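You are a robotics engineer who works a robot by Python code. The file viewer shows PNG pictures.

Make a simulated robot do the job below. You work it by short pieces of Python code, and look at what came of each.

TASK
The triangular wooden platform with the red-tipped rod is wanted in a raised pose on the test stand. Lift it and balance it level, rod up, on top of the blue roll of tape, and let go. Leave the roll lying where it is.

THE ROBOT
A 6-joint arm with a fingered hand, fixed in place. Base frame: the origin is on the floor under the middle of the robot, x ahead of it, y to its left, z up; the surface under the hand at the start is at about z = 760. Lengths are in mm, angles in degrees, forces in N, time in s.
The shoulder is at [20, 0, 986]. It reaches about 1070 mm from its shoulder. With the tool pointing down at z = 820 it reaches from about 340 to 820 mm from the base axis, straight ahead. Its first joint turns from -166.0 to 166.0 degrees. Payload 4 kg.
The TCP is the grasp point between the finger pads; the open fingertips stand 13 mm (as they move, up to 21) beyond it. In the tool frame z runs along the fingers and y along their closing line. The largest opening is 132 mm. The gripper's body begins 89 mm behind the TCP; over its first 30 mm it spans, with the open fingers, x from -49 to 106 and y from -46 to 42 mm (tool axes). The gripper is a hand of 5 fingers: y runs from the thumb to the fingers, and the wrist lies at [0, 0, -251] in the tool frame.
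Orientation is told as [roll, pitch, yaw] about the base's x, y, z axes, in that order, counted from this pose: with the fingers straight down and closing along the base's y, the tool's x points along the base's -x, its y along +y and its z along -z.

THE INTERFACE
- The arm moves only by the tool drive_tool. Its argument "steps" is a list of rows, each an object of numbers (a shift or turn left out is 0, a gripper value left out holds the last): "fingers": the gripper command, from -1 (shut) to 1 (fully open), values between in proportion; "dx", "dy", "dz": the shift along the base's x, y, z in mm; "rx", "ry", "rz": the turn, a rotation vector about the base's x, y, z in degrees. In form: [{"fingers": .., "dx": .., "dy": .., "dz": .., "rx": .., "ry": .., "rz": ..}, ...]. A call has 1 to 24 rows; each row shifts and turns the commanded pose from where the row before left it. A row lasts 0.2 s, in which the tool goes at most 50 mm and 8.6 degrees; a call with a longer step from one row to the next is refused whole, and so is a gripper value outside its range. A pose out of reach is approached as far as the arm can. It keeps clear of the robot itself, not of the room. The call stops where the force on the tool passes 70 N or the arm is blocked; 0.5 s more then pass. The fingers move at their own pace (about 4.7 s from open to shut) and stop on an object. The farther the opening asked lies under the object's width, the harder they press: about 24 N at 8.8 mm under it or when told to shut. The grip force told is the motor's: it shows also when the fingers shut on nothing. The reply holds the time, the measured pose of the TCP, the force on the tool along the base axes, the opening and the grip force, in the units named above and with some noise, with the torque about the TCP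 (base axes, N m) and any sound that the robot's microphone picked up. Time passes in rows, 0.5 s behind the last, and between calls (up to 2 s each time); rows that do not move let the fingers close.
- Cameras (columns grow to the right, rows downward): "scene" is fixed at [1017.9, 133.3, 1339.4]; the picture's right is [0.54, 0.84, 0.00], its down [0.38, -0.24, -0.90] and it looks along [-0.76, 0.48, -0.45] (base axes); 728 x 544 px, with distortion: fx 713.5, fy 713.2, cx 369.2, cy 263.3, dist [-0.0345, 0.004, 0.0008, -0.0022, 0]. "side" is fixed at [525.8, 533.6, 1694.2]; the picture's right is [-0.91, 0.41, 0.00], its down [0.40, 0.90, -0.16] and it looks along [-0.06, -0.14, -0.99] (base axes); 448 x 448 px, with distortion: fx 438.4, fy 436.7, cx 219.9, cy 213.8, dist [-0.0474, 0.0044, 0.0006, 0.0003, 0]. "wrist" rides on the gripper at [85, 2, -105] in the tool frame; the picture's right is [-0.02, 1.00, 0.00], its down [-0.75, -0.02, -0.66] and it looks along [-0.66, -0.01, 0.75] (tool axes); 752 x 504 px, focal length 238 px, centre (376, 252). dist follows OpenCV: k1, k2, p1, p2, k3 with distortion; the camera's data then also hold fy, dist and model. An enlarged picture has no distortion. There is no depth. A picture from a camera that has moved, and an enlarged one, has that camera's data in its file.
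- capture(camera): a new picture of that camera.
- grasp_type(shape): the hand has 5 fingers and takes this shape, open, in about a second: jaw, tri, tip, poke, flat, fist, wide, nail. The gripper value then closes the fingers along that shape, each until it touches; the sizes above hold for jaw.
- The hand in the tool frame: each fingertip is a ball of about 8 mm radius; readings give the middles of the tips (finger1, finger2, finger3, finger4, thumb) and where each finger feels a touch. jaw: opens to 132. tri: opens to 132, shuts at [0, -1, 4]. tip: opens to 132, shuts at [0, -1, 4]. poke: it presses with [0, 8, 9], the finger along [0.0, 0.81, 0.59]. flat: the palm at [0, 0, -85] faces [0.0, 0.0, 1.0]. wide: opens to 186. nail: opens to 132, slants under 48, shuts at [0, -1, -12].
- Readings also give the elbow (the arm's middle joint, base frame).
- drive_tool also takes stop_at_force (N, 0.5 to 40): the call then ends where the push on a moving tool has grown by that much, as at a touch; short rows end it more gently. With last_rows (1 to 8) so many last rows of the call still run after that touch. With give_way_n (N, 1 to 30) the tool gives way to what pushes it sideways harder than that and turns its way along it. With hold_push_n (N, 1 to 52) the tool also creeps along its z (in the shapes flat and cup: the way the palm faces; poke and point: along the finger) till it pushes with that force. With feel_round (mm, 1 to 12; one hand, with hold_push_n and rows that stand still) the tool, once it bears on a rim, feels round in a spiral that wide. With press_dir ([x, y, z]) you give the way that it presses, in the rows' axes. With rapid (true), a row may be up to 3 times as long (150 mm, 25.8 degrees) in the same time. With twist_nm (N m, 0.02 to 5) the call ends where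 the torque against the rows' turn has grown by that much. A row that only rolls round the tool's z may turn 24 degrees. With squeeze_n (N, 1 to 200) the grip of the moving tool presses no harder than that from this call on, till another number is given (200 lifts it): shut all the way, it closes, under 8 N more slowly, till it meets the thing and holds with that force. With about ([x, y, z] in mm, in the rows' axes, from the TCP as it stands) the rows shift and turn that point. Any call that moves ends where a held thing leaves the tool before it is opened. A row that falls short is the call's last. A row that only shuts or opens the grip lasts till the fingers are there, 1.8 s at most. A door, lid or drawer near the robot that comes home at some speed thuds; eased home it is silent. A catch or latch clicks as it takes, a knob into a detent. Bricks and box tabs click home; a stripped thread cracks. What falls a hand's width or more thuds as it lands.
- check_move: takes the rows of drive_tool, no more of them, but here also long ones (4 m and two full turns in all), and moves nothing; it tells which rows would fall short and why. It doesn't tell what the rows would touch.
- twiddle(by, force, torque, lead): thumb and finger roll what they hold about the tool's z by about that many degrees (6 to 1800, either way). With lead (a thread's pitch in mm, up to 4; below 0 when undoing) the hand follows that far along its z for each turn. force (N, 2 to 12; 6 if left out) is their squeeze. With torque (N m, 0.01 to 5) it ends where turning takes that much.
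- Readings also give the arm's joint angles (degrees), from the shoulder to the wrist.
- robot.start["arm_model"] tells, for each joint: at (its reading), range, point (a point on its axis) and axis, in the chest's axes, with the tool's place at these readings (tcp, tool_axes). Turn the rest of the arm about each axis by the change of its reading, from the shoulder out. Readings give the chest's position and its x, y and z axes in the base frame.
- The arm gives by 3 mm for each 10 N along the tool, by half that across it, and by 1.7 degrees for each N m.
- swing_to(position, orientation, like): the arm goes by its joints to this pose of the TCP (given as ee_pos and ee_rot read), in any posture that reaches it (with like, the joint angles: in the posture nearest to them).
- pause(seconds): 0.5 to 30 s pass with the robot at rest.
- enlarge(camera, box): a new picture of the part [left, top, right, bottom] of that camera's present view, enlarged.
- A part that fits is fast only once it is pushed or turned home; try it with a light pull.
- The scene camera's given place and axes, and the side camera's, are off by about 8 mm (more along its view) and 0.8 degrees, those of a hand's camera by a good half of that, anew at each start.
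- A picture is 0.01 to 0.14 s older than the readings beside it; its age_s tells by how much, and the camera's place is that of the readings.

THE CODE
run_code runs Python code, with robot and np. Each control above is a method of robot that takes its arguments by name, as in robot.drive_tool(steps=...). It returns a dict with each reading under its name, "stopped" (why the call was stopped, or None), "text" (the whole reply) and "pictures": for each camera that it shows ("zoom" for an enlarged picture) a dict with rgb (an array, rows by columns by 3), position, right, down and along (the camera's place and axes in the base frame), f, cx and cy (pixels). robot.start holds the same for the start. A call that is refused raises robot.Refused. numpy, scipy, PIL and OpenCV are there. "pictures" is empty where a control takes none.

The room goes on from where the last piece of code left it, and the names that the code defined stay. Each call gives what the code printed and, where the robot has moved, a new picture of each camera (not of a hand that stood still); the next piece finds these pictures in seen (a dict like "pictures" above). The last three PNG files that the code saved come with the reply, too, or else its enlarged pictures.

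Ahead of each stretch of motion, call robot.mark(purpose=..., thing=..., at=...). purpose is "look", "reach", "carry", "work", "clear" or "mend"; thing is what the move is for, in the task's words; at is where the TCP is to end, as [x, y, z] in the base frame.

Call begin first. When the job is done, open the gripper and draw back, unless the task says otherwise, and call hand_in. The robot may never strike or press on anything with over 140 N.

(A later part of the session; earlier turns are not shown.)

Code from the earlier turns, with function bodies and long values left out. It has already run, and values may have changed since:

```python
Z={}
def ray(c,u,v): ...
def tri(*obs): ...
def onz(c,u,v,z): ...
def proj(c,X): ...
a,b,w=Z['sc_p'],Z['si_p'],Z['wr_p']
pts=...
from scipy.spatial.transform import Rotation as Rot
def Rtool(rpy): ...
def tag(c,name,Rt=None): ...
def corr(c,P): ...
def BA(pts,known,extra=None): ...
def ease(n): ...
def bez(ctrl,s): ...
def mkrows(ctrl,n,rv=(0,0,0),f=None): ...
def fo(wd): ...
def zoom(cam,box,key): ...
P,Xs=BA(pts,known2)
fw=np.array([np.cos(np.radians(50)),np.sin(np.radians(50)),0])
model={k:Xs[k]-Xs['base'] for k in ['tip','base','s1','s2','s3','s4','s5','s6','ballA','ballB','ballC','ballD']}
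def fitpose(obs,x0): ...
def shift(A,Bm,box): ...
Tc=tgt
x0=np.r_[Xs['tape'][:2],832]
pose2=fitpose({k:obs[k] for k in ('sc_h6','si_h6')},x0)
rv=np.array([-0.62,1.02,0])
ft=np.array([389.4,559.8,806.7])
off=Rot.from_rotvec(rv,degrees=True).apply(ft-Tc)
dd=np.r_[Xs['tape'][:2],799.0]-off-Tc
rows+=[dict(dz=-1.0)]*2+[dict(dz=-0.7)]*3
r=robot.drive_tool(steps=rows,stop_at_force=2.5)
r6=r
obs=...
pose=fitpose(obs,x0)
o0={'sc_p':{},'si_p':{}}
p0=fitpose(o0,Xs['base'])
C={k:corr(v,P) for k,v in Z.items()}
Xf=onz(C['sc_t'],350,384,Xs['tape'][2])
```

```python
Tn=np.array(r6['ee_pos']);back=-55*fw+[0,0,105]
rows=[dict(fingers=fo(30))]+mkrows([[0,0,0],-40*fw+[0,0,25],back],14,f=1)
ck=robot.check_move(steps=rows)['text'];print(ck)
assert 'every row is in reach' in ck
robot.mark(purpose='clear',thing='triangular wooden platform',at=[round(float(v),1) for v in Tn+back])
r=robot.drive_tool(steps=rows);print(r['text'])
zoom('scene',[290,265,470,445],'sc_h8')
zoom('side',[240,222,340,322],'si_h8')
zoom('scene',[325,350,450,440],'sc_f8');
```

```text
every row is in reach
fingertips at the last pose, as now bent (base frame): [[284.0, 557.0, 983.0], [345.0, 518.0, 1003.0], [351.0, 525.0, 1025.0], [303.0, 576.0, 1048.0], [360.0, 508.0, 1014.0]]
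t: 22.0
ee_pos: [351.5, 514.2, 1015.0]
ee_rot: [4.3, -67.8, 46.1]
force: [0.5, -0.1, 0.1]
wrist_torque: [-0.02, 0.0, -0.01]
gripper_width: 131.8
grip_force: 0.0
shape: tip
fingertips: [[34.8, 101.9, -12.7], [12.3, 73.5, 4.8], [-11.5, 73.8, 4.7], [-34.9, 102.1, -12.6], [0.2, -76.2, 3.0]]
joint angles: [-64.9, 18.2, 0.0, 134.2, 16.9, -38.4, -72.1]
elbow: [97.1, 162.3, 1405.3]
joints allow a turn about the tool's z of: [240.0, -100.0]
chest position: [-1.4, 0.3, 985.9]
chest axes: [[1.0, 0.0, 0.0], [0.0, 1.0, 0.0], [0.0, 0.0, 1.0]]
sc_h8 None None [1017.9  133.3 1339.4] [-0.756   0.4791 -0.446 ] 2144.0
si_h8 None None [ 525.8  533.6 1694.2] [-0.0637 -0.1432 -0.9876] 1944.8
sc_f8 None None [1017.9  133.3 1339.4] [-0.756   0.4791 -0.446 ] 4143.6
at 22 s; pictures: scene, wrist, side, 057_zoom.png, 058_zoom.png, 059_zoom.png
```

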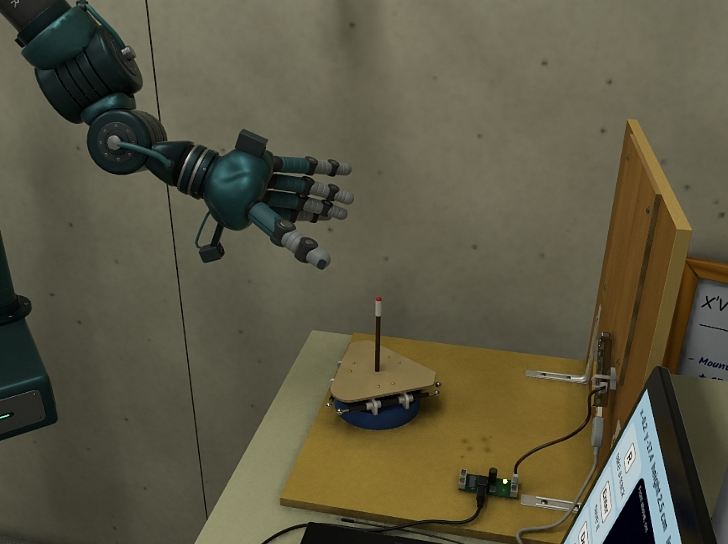

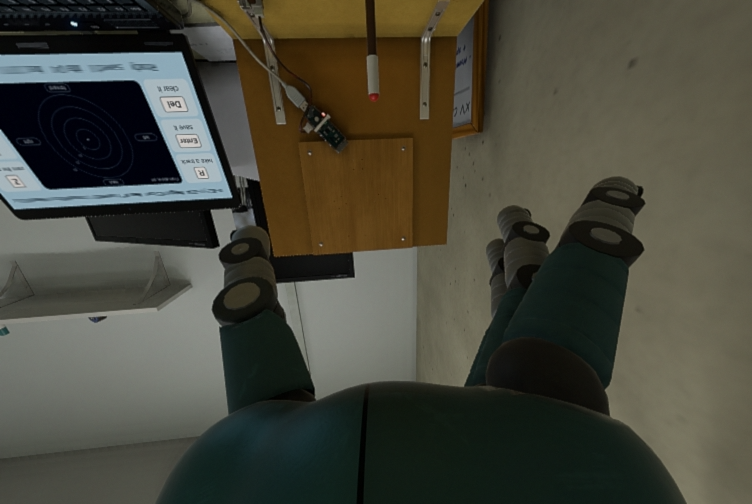

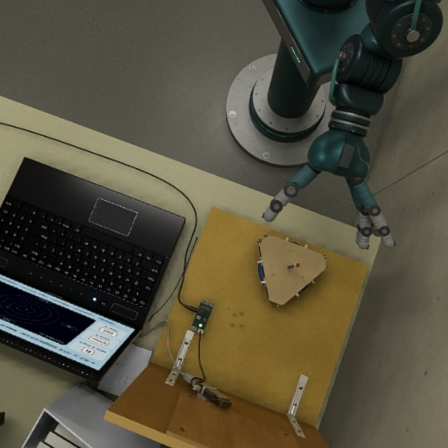

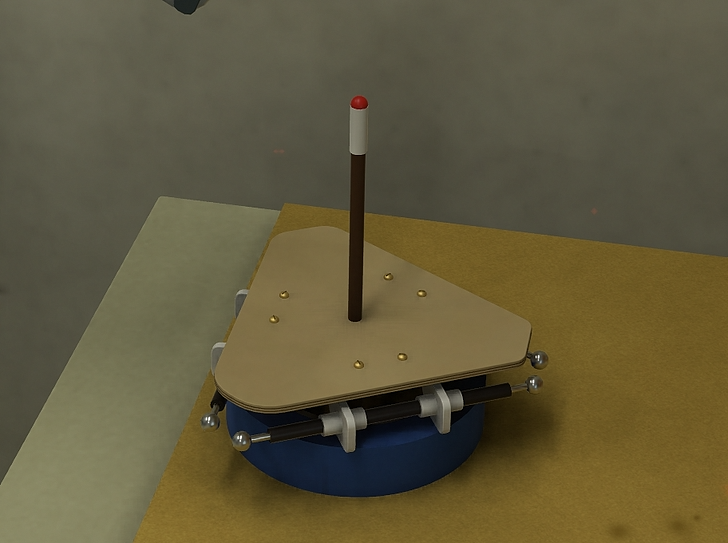

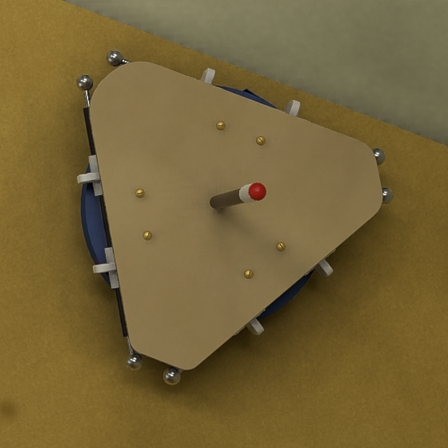

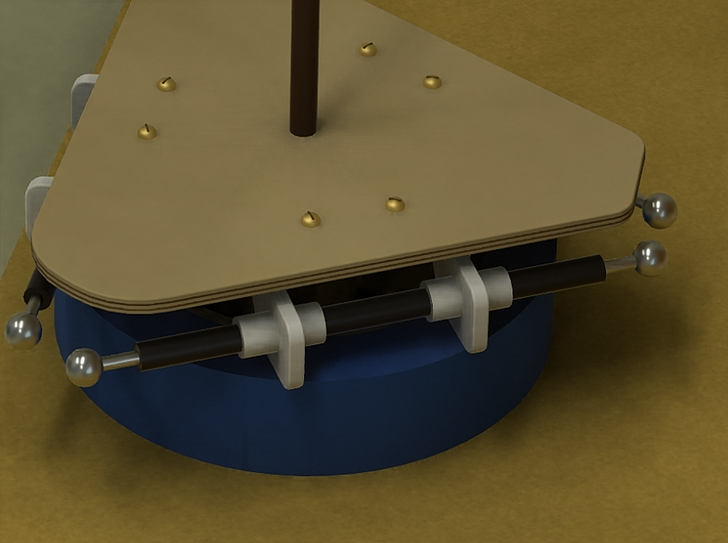

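```python
obs={'sc_h8':dict(tip=(359,104),base=(355,317.5),s1=(274.5,319.5),s2=(284.5,295),s3=(388.5,276.5),s4=(422,293.5),s5=(402,356.5),s6=(358.5,364.5),ballA=(210,421.5),ballB=(241,440.5)),
'si_h8':dict(tip=(257.5,191.5),s1=(220.5,125.5),s2=(261,140.5),s3=(281,246.5),s4=(248.5,274),s5=(147.5,236),s6=(140,193),ballA=(115,58.5),ballB=(85,82.5))}
pose=fitpose(obs,x0)
c=robot.enlarge(camera='scene',box=[315,345,445,442])['pictures']['zoom']
def edge(im):
    m=(im[...,2].astype(int)>im[...,0].astype(int)+8);return [int(np.nonzero(m[:,x])[0].max()) for x in (180,250,350,450,540)]
print(edge(Z['sc_t']['rgb']),edge(c['rgb']))
```

```text
pos [387.6 557.4 821.8] rotvec [-0.04  0.05 -1.89] about left 0.06 about fwd 0.01 rms 0.14
[429, 460, 474, 461, 416] [429, 460, 474, 461, 416]
at 22 s; pictures: 061_zoom.png
```

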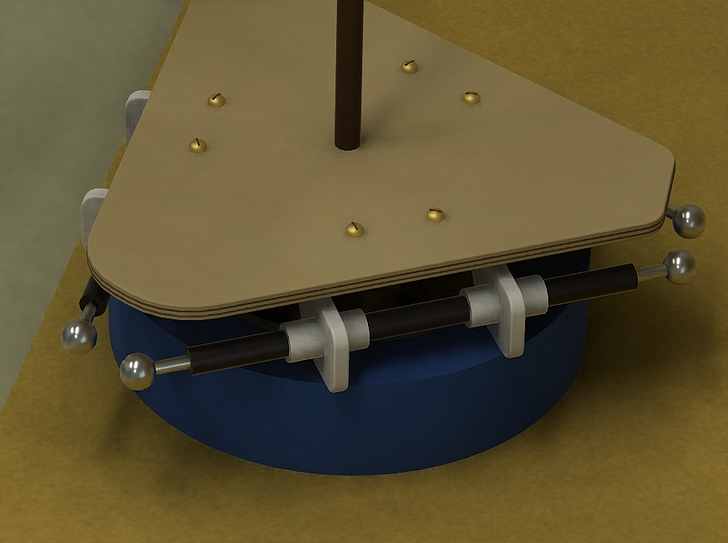

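Request:
hand_in()

```text
Handed in.
```

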